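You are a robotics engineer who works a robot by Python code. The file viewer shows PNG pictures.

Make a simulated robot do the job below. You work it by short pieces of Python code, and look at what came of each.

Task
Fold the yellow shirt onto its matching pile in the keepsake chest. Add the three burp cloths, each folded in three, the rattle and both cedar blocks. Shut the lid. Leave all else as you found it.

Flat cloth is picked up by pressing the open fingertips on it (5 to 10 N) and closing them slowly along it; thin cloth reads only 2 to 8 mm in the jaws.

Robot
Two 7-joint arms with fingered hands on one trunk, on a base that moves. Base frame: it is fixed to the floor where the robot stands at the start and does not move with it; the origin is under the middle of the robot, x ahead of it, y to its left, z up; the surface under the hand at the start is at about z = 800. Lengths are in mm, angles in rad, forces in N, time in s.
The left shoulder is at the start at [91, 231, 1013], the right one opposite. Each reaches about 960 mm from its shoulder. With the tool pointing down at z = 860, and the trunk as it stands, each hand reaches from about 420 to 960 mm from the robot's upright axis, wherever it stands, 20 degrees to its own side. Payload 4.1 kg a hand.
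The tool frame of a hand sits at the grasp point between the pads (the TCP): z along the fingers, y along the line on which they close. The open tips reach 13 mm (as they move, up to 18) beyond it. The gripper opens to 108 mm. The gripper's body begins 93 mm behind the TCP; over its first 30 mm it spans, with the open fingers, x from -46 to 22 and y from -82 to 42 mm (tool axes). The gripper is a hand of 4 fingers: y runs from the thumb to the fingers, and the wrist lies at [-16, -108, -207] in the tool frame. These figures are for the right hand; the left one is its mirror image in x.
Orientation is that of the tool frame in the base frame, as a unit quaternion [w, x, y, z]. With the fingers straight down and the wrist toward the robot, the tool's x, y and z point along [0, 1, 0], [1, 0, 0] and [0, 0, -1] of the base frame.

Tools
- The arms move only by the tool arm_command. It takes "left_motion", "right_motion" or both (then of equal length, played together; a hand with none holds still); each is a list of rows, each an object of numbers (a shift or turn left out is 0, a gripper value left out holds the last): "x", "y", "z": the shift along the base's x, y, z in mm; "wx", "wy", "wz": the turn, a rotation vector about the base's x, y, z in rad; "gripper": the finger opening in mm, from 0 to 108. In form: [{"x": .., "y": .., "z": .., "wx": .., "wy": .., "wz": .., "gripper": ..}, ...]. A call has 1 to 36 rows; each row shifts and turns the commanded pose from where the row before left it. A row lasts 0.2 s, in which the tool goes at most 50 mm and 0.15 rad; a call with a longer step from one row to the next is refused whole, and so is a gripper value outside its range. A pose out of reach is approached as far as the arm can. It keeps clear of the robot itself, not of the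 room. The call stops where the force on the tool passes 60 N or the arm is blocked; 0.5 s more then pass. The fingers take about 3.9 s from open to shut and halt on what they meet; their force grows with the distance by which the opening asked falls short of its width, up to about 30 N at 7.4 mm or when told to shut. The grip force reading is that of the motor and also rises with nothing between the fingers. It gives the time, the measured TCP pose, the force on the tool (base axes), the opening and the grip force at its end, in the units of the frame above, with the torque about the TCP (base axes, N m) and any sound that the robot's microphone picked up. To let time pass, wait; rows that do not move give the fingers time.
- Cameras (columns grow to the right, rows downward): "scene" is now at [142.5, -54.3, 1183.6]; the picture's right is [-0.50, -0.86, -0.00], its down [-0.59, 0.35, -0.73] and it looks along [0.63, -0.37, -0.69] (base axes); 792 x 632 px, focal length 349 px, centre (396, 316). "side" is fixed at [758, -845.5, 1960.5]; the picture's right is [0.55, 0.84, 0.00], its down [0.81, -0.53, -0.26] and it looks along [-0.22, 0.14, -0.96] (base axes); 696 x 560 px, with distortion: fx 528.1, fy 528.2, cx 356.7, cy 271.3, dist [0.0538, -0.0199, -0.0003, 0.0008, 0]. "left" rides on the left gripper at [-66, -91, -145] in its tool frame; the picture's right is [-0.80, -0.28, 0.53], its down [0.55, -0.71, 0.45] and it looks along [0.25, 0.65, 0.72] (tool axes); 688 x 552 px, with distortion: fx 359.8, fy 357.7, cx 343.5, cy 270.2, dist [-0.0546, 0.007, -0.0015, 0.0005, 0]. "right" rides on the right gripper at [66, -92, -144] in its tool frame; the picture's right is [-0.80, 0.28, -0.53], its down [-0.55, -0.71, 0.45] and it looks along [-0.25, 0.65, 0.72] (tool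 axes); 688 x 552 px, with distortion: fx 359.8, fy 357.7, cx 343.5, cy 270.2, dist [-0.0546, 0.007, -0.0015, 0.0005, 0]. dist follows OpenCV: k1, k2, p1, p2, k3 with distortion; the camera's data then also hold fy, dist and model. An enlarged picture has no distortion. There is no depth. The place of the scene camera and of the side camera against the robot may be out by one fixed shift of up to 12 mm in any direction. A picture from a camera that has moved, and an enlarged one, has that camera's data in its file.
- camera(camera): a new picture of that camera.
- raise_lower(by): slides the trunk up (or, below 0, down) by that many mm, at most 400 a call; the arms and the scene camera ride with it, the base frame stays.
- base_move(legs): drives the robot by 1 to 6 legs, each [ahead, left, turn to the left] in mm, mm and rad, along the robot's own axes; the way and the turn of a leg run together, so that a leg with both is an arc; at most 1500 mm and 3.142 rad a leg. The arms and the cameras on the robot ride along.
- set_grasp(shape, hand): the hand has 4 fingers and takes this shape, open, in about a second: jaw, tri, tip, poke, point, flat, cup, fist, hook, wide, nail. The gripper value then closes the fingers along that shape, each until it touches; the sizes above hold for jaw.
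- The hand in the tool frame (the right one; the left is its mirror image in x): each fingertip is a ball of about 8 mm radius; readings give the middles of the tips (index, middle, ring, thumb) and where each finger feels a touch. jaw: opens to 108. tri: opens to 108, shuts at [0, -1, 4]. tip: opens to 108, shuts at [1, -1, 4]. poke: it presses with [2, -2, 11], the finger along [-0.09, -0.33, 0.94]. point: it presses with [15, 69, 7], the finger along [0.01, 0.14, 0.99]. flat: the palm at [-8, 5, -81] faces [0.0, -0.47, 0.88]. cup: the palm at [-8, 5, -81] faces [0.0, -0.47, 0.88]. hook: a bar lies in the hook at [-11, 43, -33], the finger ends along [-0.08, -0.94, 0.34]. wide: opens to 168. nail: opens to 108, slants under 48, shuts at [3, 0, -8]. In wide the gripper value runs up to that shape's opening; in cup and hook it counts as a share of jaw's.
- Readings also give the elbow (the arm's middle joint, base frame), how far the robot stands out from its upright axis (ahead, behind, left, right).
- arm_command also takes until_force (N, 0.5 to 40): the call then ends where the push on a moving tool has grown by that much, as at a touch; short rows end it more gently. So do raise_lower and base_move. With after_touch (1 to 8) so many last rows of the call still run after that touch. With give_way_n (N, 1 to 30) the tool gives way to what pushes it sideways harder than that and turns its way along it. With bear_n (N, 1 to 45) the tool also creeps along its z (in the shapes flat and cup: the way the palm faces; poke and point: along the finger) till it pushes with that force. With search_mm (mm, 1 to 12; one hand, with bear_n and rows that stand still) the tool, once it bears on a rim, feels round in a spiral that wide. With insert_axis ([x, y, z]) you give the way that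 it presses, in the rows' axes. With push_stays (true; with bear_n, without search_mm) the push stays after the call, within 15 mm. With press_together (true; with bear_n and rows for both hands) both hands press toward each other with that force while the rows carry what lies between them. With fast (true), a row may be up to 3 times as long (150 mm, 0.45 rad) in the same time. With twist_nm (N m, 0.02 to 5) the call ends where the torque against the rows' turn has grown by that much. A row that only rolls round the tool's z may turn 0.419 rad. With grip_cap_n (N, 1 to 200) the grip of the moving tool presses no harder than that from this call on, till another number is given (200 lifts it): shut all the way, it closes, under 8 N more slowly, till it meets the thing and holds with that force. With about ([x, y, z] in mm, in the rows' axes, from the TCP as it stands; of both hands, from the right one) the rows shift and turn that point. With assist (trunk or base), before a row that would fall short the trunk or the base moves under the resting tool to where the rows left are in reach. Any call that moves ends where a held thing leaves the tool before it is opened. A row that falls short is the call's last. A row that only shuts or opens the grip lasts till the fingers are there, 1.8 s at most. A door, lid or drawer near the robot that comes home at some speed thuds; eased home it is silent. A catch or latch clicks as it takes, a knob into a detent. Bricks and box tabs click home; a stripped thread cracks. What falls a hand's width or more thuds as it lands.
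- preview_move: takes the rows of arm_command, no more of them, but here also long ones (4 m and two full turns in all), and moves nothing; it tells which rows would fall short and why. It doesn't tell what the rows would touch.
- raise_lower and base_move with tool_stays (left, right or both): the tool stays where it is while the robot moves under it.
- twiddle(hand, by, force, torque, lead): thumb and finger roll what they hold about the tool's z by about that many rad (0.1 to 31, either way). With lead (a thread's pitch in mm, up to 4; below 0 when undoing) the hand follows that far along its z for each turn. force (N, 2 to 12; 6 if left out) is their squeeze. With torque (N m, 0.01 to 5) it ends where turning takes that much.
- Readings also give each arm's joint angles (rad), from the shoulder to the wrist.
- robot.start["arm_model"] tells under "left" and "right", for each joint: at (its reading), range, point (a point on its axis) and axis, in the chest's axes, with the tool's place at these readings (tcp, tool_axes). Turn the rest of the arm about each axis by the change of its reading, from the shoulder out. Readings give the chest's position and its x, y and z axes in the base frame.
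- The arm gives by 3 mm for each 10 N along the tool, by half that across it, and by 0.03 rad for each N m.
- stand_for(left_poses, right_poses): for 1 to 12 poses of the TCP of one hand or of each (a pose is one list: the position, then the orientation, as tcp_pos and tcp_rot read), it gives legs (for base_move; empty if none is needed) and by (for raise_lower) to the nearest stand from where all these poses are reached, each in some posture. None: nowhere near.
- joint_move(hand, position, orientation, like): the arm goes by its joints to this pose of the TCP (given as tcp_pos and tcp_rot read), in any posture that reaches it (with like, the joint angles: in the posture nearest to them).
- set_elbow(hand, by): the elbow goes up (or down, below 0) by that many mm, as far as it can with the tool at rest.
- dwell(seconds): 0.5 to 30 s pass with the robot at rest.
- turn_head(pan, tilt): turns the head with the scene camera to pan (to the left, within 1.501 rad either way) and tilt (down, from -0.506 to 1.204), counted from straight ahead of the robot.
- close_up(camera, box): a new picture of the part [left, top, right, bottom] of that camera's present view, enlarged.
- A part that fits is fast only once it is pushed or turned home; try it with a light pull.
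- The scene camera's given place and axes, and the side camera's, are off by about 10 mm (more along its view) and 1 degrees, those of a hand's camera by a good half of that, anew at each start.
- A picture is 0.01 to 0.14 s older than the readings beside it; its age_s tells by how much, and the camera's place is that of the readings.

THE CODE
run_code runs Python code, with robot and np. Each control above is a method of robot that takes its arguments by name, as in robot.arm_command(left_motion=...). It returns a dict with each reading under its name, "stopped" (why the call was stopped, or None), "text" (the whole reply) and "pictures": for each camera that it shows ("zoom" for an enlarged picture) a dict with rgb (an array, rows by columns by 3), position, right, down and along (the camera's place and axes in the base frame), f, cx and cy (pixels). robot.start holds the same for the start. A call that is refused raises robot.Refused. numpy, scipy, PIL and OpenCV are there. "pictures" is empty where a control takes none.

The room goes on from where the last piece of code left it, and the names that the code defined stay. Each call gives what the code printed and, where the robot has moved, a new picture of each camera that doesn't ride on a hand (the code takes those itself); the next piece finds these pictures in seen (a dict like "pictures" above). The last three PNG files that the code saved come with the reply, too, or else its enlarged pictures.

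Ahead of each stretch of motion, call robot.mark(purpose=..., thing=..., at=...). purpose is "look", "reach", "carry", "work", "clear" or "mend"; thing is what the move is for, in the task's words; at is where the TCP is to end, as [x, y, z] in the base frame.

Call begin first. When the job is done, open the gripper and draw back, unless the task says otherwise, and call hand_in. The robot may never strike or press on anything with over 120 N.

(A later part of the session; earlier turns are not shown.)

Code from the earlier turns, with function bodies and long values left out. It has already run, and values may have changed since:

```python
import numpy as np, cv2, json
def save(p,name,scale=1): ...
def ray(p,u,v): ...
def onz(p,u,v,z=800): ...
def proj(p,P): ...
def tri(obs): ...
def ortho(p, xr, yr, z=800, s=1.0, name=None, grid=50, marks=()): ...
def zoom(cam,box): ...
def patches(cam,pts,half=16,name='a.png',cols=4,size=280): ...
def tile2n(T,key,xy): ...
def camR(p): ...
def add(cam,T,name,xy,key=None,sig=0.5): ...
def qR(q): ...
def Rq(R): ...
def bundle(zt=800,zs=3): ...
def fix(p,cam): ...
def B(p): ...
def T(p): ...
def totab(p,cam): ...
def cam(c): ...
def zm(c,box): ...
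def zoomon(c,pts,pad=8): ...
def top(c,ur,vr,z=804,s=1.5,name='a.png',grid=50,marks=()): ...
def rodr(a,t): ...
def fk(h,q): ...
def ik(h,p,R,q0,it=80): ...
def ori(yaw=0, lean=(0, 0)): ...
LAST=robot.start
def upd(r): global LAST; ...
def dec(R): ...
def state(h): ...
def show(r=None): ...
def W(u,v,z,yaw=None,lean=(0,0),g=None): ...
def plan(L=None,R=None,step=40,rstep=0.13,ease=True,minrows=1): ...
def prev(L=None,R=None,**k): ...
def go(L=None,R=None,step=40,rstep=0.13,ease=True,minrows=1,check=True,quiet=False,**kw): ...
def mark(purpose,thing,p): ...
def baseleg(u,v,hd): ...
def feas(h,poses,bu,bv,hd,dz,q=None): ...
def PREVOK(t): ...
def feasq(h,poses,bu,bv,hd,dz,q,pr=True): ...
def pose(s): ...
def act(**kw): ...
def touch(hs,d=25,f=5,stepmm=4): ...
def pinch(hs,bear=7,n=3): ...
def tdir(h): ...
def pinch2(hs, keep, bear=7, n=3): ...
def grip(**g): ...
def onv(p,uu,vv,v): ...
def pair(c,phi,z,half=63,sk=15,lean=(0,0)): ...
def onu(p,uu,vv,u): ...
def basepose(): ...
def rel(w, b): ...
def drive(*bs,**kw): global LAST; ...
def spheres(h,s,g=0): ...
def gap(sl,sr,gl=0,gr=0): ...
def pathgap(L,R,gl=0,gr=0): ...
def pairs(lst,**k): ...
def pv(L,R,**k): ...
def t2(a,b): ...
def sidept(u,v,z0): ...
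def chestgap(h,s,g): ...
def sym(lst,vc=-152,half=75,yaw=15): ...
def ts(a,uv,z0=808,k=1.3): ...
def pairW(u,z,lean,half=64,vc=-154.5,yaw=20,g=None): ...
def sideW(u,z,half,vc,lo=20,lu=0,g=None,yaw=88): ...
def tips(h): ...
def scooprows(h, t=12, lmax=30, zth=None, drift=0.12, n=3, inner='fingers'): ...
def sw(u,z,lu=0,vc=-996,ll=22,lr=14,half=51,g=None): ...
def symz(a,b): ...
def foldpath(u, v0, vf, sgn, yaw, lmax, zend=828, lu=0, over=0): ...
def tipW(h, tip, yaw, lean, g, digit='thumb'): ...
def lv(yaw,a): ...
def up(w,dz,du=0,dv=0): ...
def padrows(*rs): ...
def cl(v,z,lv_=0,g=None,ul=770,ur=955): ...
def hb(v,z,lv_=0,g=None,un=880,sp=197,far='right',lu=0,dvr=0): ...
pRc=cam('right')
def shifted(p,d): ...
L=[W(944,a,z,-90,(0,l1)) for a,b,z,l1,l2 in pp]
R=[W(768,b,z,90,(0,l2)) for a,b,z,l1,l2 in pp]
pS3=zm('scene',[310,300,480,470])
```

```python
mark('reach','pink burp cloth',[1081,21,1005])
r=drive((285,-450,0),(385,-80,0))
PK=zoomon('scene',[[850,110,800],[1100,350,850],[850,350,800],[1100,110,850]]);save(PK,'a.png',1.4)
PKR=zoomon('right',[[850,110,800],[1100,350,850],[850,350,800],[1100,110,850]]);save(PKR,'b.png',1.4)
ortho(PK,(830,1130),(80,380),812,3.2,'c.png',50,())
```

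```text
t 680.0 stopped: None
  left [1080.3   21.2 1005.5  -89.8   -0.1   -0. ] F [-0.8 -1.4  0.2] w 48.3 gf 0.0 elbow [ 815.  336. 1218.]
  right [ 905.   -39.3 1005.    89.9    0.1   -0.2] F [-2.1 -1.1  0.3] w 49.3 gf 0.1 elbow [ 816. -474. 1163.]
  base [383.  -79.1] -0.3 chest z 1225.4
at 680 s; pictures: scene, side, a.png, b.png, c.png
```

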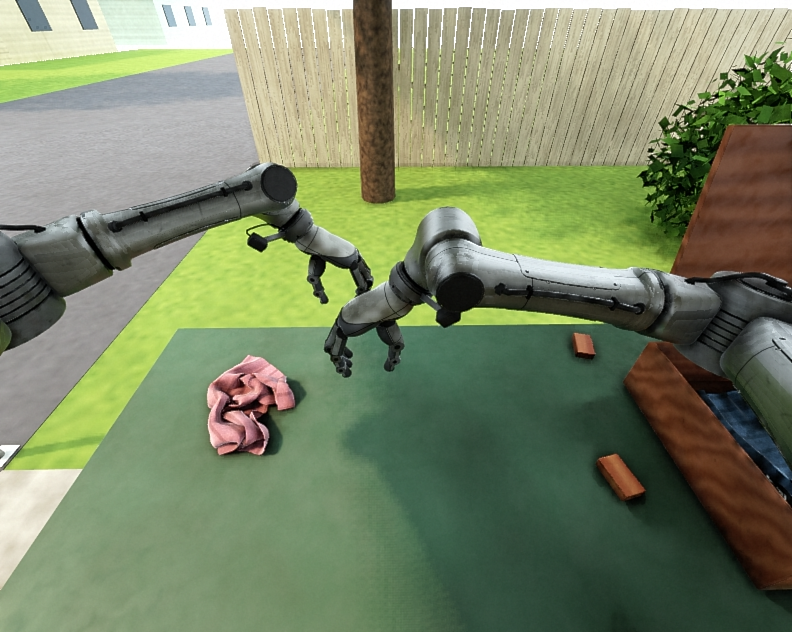

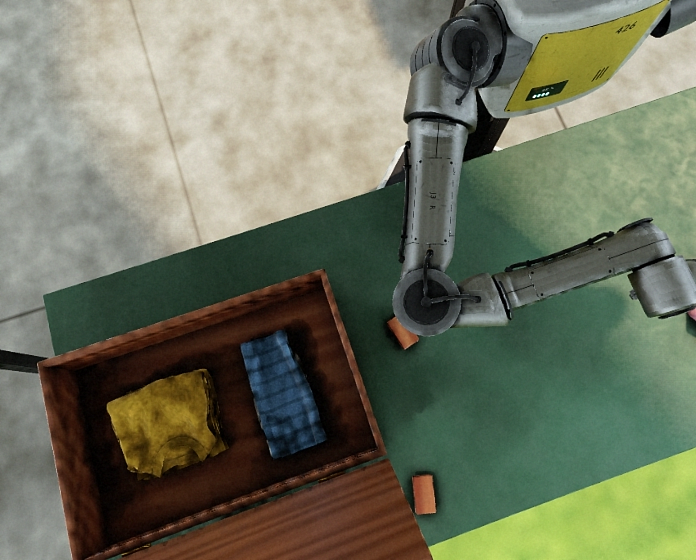

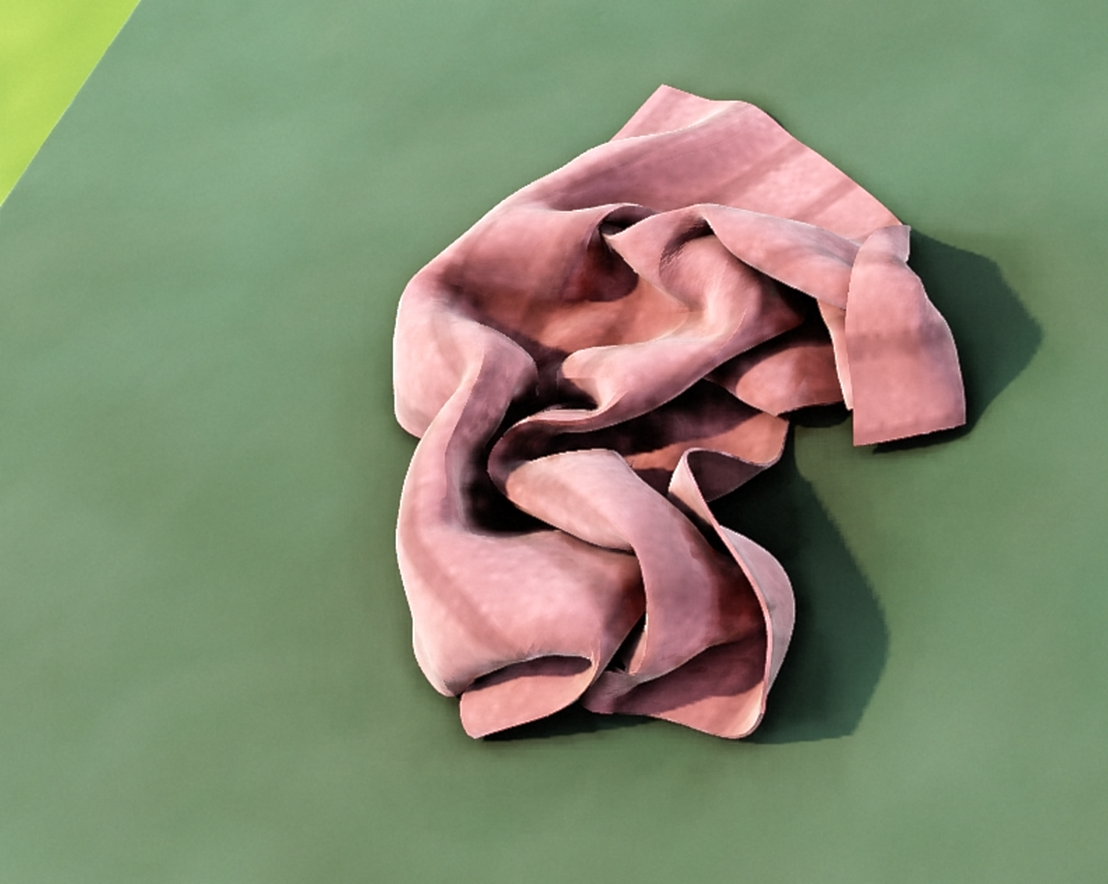

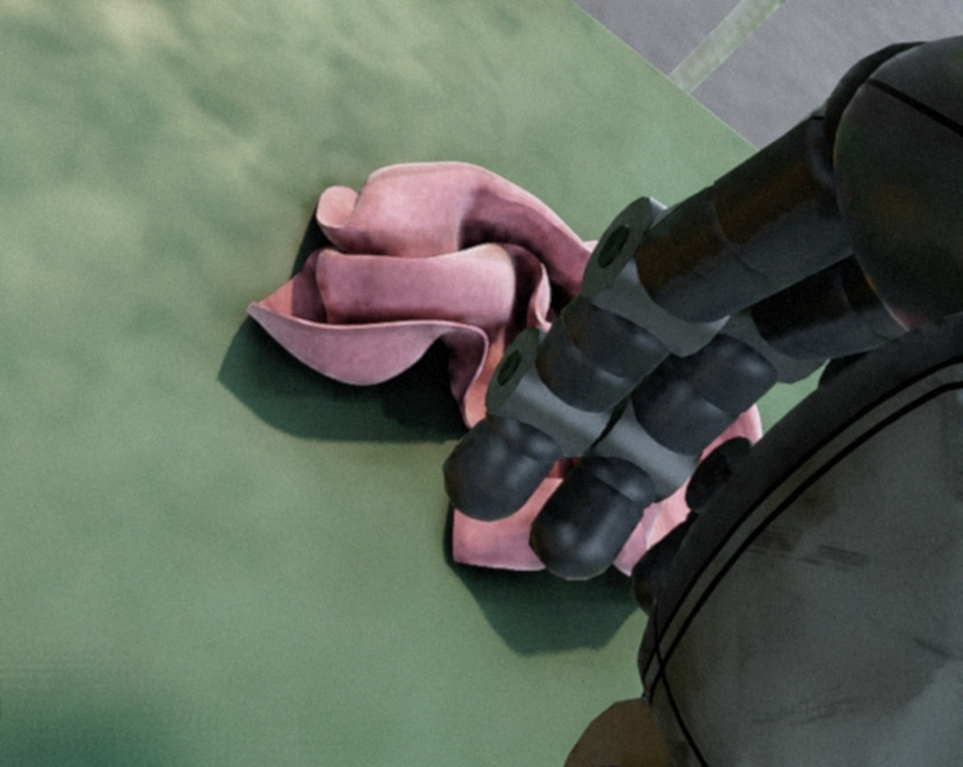

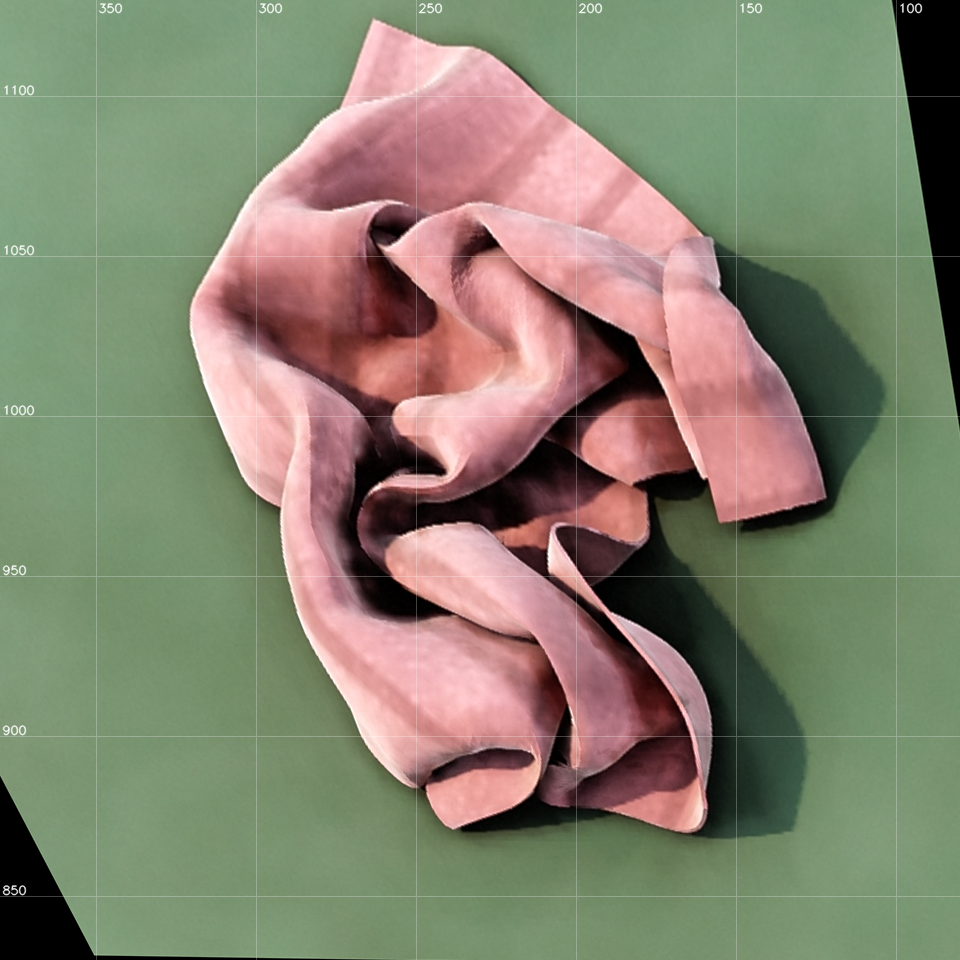

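```python
k=1/1.4
print('B',tri([(PK,855*k,445*k),(PKR,455*k,510*k)]))
print('Bfold',tri([(PK,965*k,424*k),(PKR,455*k,562*k)]))
print('hump',tri([(PK,909*k,226*k),(PKR,630*k,575*k)]))
print('near corner',tri([(PK,745*k,738*k),(PKR,250*k,308*k)]))
print('A on table',onz(PK,665*k,85*k,803),'edge',onz(PK,790*k,138*k,803),onz(PK,900*k,224*k,803))
pa=zoomon('scene',[[950,110,800],[1070,200,840],[950,200,800],[1070,110,840]]);save(pa,'a.png',1.3)
pb=zoomon('scene',[[1050,180,800],[1140,300,830],[1050,300,800],[1140,180,830]]);save(pb,'b.png',1.3)
save(pRc,'c.png',1.0)
```

```text
B (array([977.27132638, 160.31603738, 792.99513126]), [2.9, 2.9])
Bfold (array([973.80067224, 121.77187587, 812.86605685]), [0.1, 0.1])
hump (array([1035.08937965,  148.37606358,  831.58946211]), [3.2, 3.2])
near corner (array([868.16575043, 161.12739602, 817.29583843]), [1.1, 1.1])
A on table [1132.12865534  267.19897783  803.        ] edge [1105.02711771  213.82503875  803.        ] [1064.15422874  164.79350748  803.        ]
at 680 s; pictures: a.png, b.png, c.png
```

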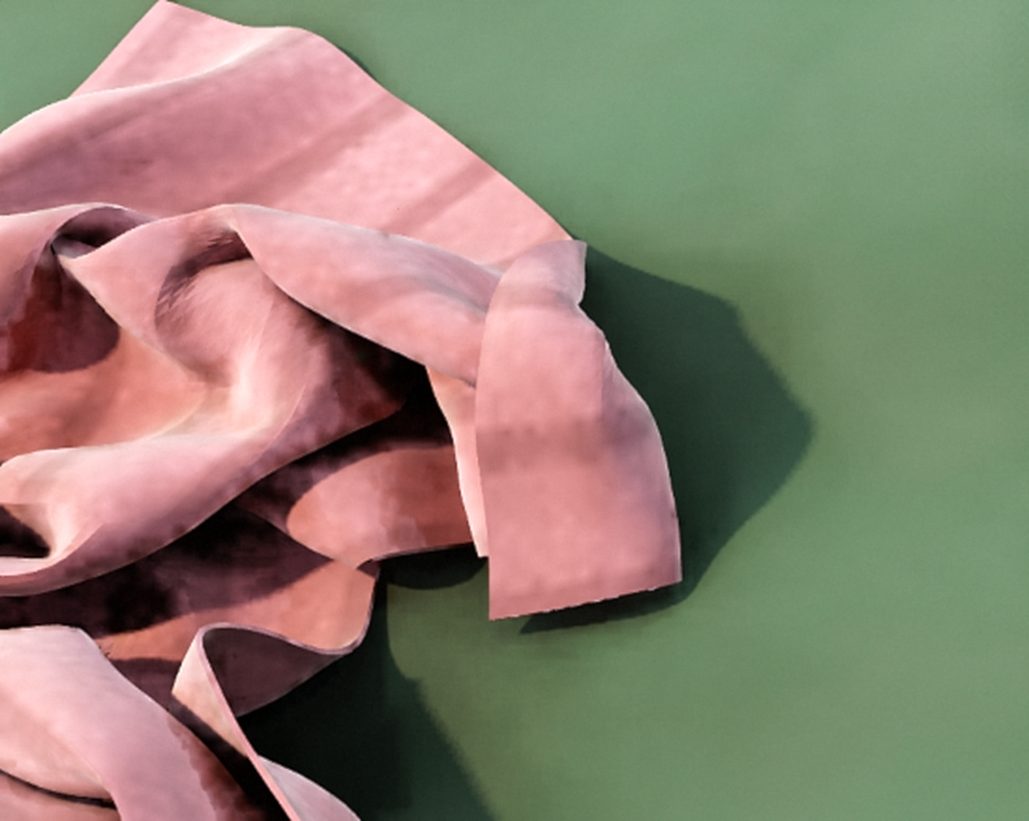

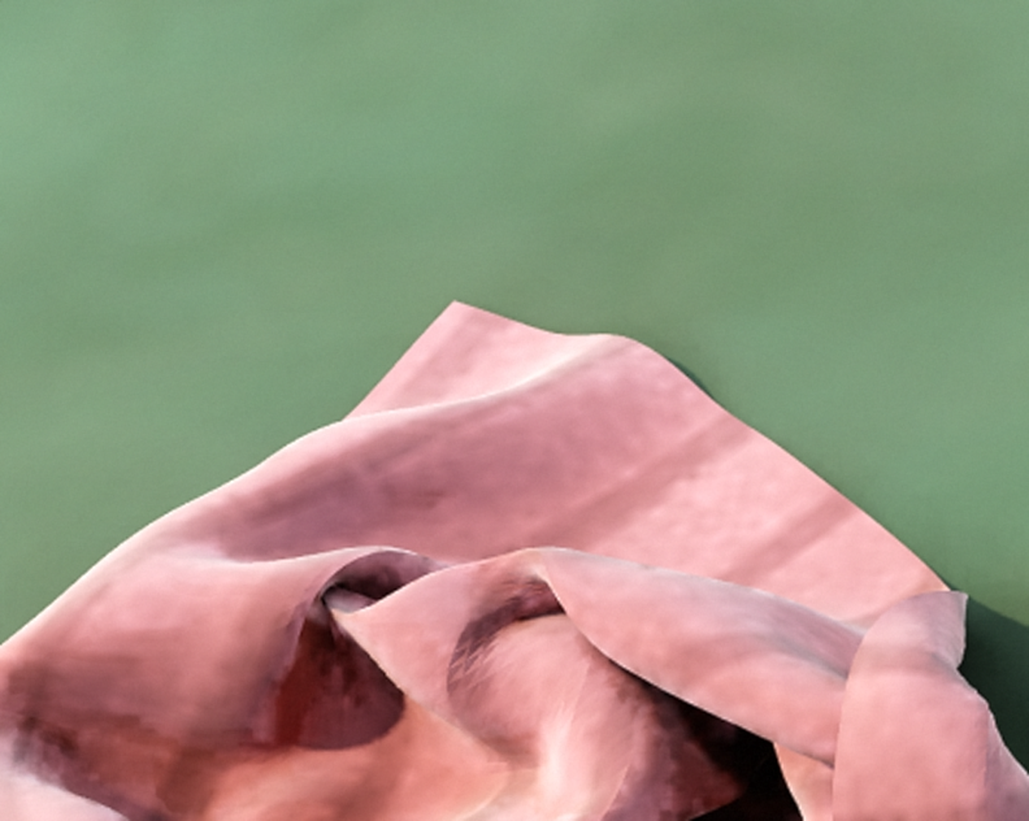

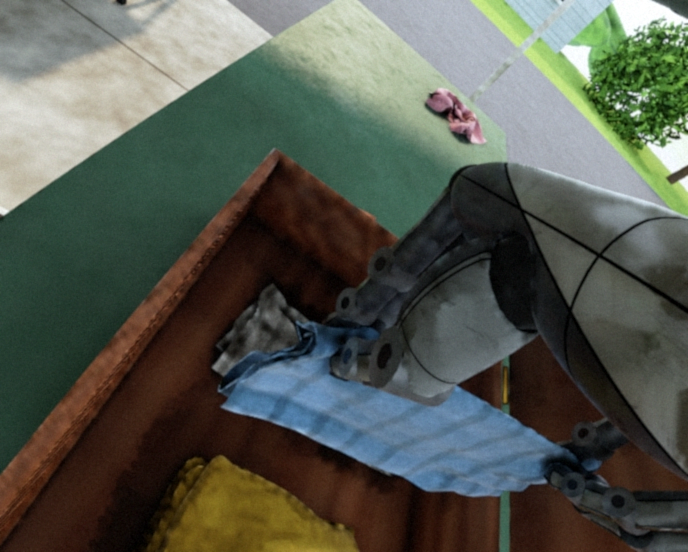

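```python
L=[W(1095,190,975,-65,(0,0),g=36),W(1110,257,885,-35,(0,0),g=36)]
R=[W(940,30,965,98,(0,0),g=24),W(985,95,885,106,(0,0),g=24)]
print(pv(L,R),pathgap(L,R,40,30))
print(gap(np.array([1110,257,814,-35,0,0]),np.array([990,135,814,106,0,0]),36,24))
bp=basepose()
feasq('left',L+[W(1110,257,814,-35)],*bp,239,np.array(LAST['left_joint angles']))
feasq('right',R+[W(990,135,814,106)],*bp,239,np.array(LAST['right_joint angles']))
```

```text
(10, 'every row is in reach') [(110, 3, 11), (100, 20, 11)]
(65, 20, 11)
    [1095.  190.  975.  -65.    0.    0.] 0.89 [ 1.03  1.01 -0.86  1.51  1.7  -1.12 -0.55] elbow [ 744.  420. 1171.]
    [1110.  257.  885.  -35.    0.    0.] 0.98 [ 0.84  1.04 -0.91  1.54  1.3  -0.85 -0.01] elbow [ 706.  441. 1127.]
    [1110.  257.  814.  -35.    0.    0.] 1.09 [ 0.76  0.94 -0.89  1.43  1.24 -0.78 -0.08] elbow [ 705.  422. 1083.]
    [940.  30. 965.  98.   0.   0.] 0.76 [ 1.25  0.49 -1.13  1.76  1.53 -1.06 -0.31] elbow [ 835. -390. 1153.]
    [985.  95. 885. 106.   0.   0.] 0.6 [ 1.23  0.2  -1.11  1.26  1.59 -1.11 -0.73] elbow [ 830. -284. 1114.]
    [990. 135. 814. 106.   0.   0.] 0.4 [ 1.21 -0.   -1.12  0.92  1.59 -1.06 -0.91] elbow [ 808. -213. 1090.]
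at 680 s; pictures: scene, side
```

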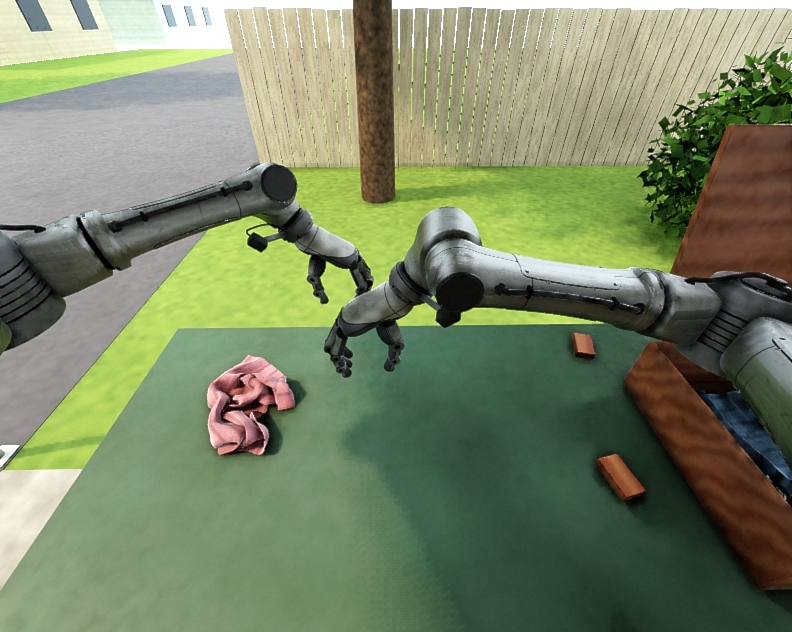

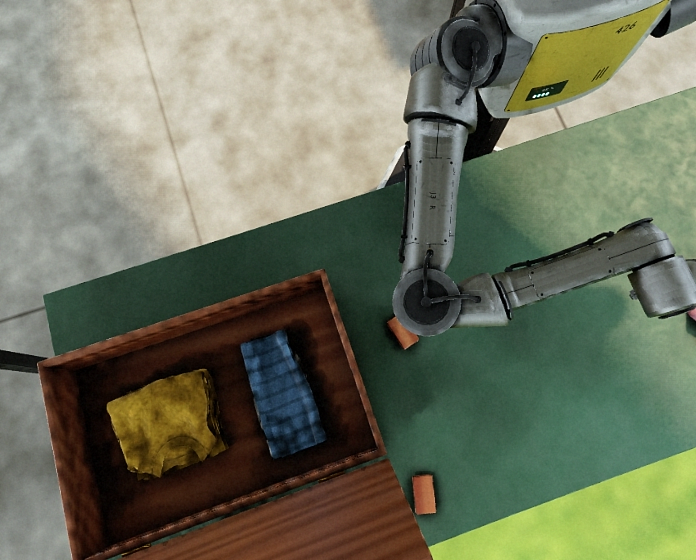

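```python
L=[W(1095,190,975,-65,(0,0),g=36),W(1110,257,885,-35,(0,0),g=36)]
R=[W(960,0,950,94,(0,0),g=24),W(1028,45,868,100,(0,0),g=24)]
print(pathgap(L,R,40,30))
mark('reach','pink burp cloth',[1110,257,885])
go(L,R,step=36)
pa=zoomon('right',[[950,110,800],[1070,200,840],[950,200,800],[1070,110,840]]);save(pa,'a.png',1.4)
pb=zoomon('left',[[1050,180,800],[1140,300,830],[1050,300,800],[1140,180,830]]);save(pb,'b.png',1.4)
pLc=cam('left');save(pLc,'c.png',1.4)
```

```text
[(108, 3, 11), (137, 2, 10)]
t 682.6 stopped: None
  left [1110.1  256.8  884.5  -35.3   -0.1   -0.1] F [ 0.7 -0.3  1.4] w 35.5 gf 0.2 elbow [ 717.  452. 1186.]
  right [1028.3   45.3  867.8  100.    -0.1    0.1] F [-3.2  0.4  0. ] w 24.5 gf 0.1 elbow [ 837. -322. 1112.]
  base [382.9 -79.2] -0.3 chest z 1225.5
at 683 s; pictures: scene, side, a.png, b.png, c.png
```

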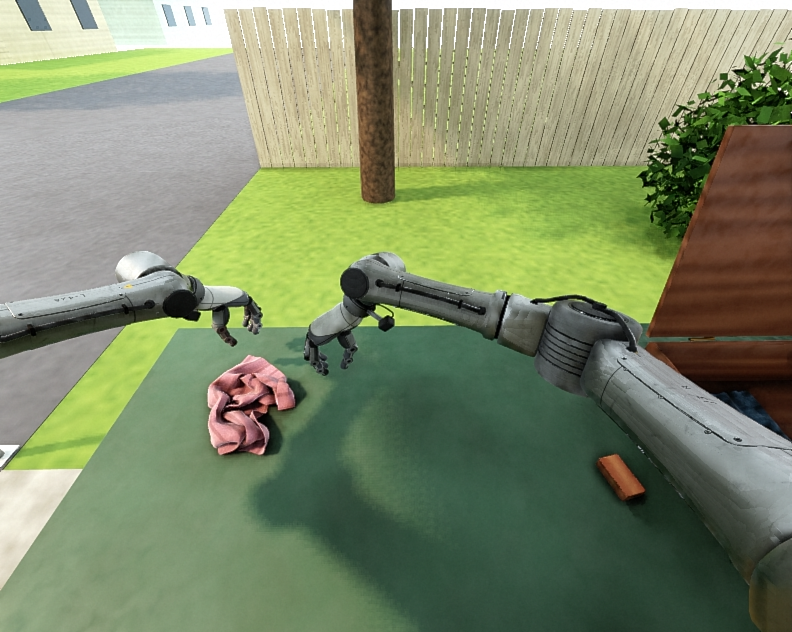

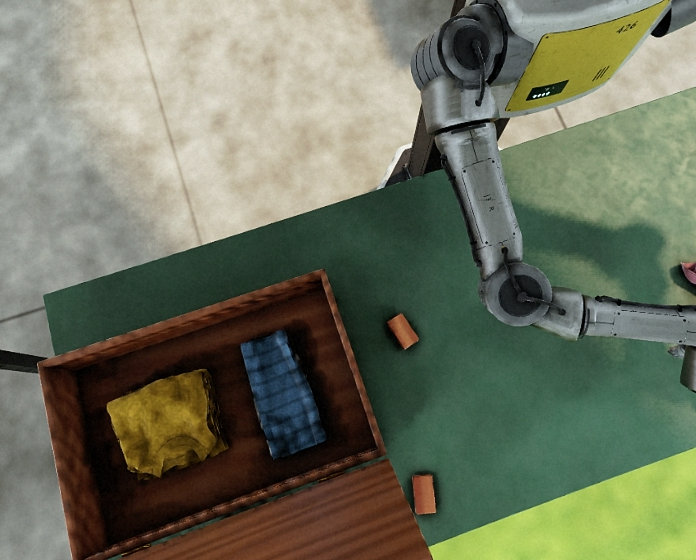

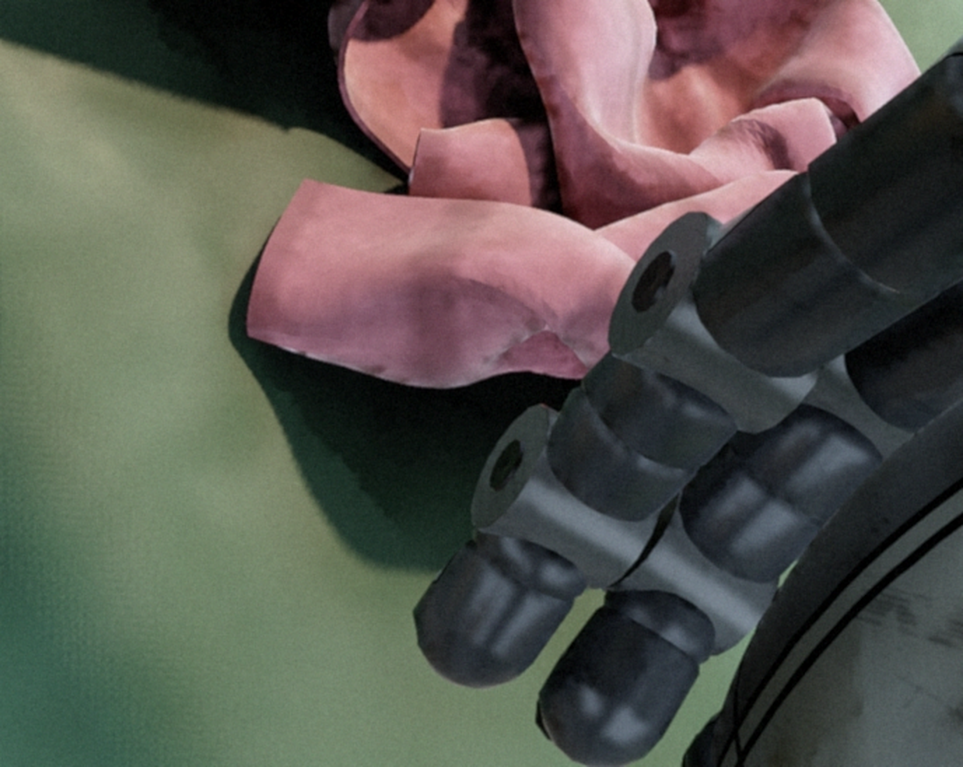

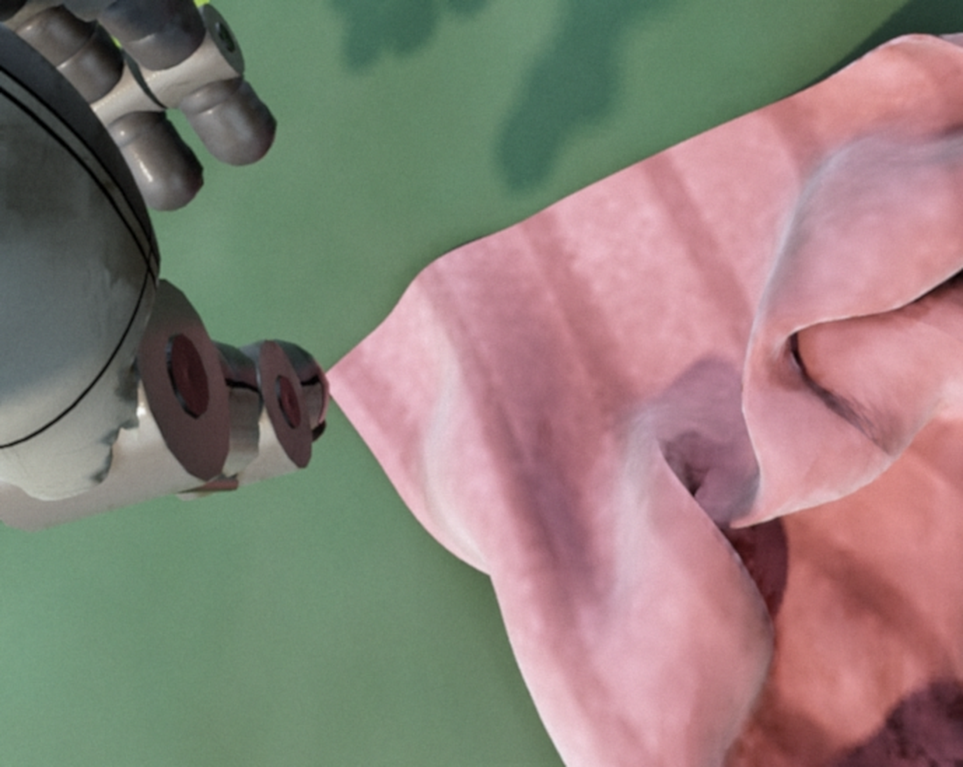

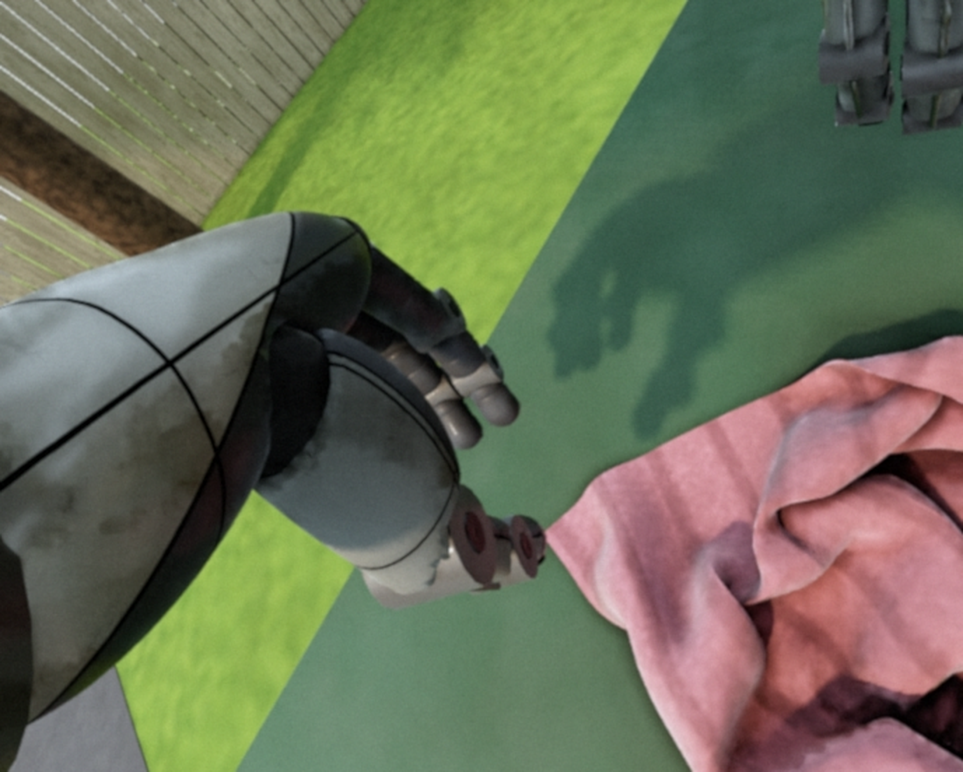

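```python
k=1/1.4
print('A',tri([(PK,665*k,85*k),(pb,327*k,374*k)]))
print('arch edge',tri([(PK,740*k,101*k),(pb,432*k,264*k)]))
print('B',tri([(PK,965*k,424*k),(pa,247*k,334*k)]))
print('B left',tri([(PK,855*k,445*k),(pa,305*k,180*k)]))
print('B bulge',tri([(PK,948*k,325*k),(pa,440*k,387*k)]))
print('under',tri([(PK,852*k,409*k),(pa,410*k,190*k)]),tri([(PK,778*k,414*k),(pa,421*k,130*k)]))
ortho(pLc,(1020,1170),(150,330),805,5,'a.png',25,())
ortho(pa,(930,1080),(90,240),820,5,'b.png',25,())
ortho(PK,(930,1080),(90,240),820,5,'c.png',25,())
```

```text
A (array([1122.25102408,  262.73916905,  811.80299018]), [1.3, 1.3])
arch edge (array([1107.44647034,  229.18875282,  818.96252313]), [1.0, 1.0])
B (array([975.52459824, 122.81962144, 811.17586314]), [0.6, 0.6])
B left (array([965.72632369, 154.37843054, 814.40907727]), [0.4, 0.4])
B bulge (array([1003.54896159,  131.0327124 ,  823.92737502]), [0.5, 0.5])
under (array([977.70121646, 158.44573636, 821.1838108 ]), [3.7, 3.7]) (array([974.34703964, 179.50568027, 818.66062046]), [0.1, 0.1])
at 683 s; pictures: a.png, b.png, c.png
```

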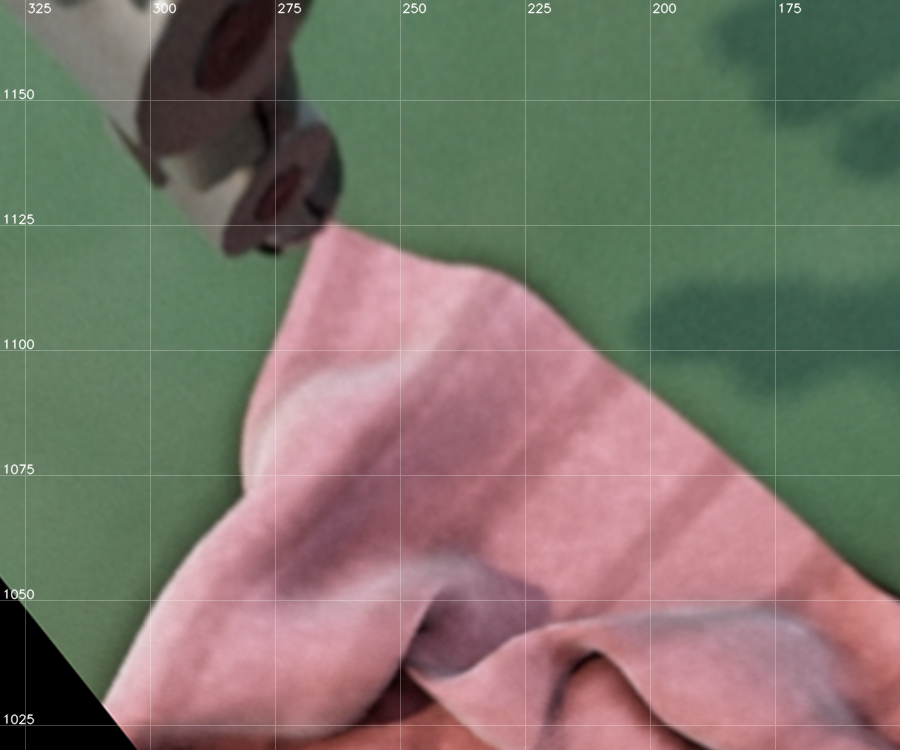

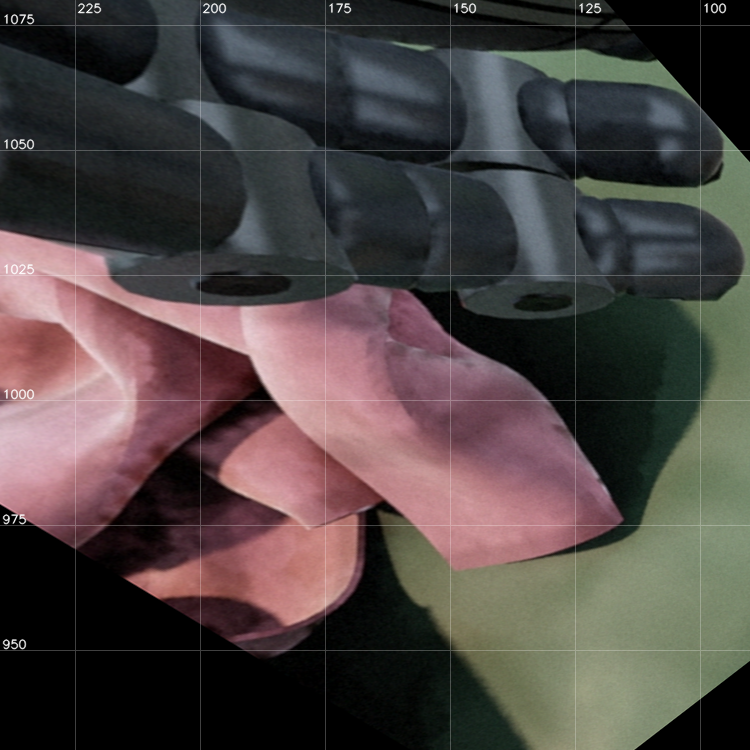

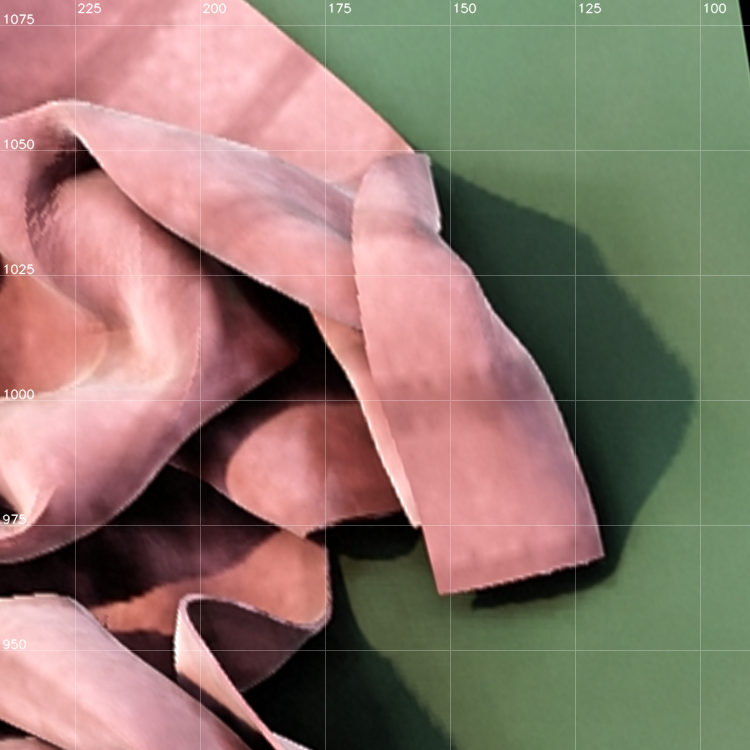

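```python
ln=lv(104,-25)
w1=tipW('right',(983,132,828),104,ln,58,'thumb')
print(w1['s'].round(),pv(None,[up(w1,30,8,-20),w1]),gap(state('left'),w1['s'],36,58))
mark('work','pink burp cloth',w1['s'][:3]+[12,-75,-18])
go(None,[up(w1,32,8,-18),w1],step=26,minrows=7)
r=touch(['right'],d=26)
print(tips('right'))
save(cam('right'),'a.png',1.3)
```

```text
[975. 163. 847. 104.   6. -24.] (6, 'every row is in reach') (94, 17, 9)
t 684.6 stopped: None
  left [1110.1  257.   884.5  -35.3   -0.1   -0.2] F [ 0.6 -0.4  1.2] w 35.5 gf 0.1 elbow [ 717.  451. 1186.]
  right [975.5 163.8 846.5 103.9   6.  -24.2] F [-0.7 -0.5  1.4] w 57.3 gf 0.1 elbow [ 803. -265. 1044.]
  base [383.  -79.2] -0.3 chest z 1225.6
t 686.4 stopped: stopped in row 6 (right hand): the force on the tool changed by as much as was asked; the commanded pose now lies on the row's line, as far along as the tool got
  left [1110.   257.3  884.3  -35.3   -0.1   -0.1] F [ 0.7 -0.1  1.3] w 35.5 gf 0.1 elbow [ 717.  451. 1186.]
  right [975.4 163.5 829.2 103.9   6.1 -23.9] F [-1.2 -0.7  0.9] w 57.3 gf 0.0 elbow [ 798. -258. 1037.]
  base [383.  -79.1] -0.3 chest z 1225.6
[[959.  196.2 840.7]
 [976.9 199.5 841.3]
 [995.1 203.  844. ]
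 [986.5 133.8 811.6]]
at 686 s; pictures: scene, side, a.png
```

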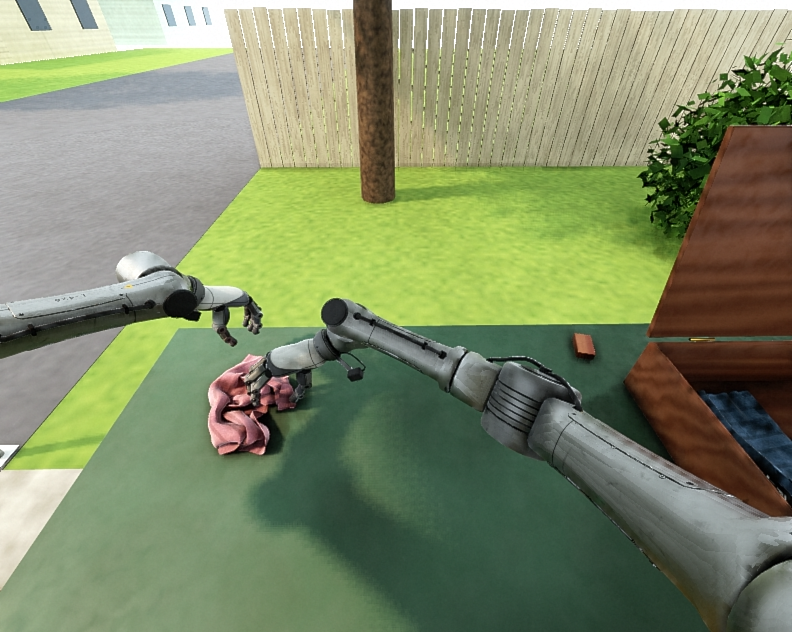

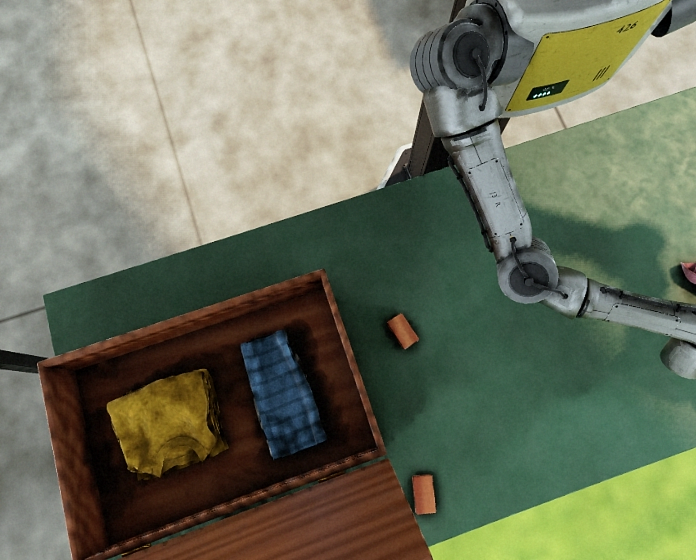

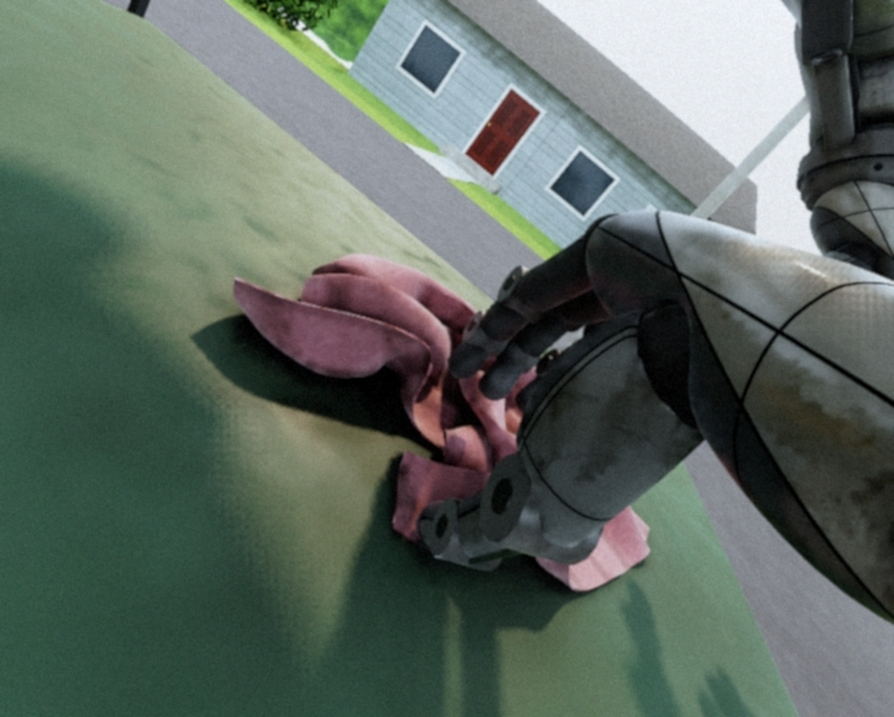

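```python
d=B(np.array([5,-85,0.])/10)
rows=[{'z':0.0}]*2+[{'x':float(d[0]),'y':float(d[1])} for _ in range(10)]
r=act(right_motion=rows,bear_n=4);show(r)
print(tips('right'))
save(cam('right'),'a.png',1.3)
PK=zoomon('scene',[[850,10,800],[1130,330,850],[850,330,800],[1130,10,850]]);save(PK,'b.png',1.4)
pLc=cam('left');save(pLc,'c.png',1.4)
```

```text
t 689.3 stopped: None
  left [1109.2  257.2  884.9  -35.3   -0.1   -0.2] F [0.4 0.  1.1] w 35.5 gf 0.1 elbow [ 717.  451. 1185.]
  right [978.9  86.4 828.  104.1   5.7 -24.2] F [-3.3  6.  20. ] w 63.7 gf 0.1 elbow [ 791. -328. 1021.]
  base [383.  -79.1] -0.3 chest z 1225.8
[[962.3 119.  839.5]
 [980.2 122.4 840.3]
 [998.3 125.9 843.2]
 [989.5  57.1 811.1]]
at 691 s; pictures: scene, side, a.png, b.png, c.png
```

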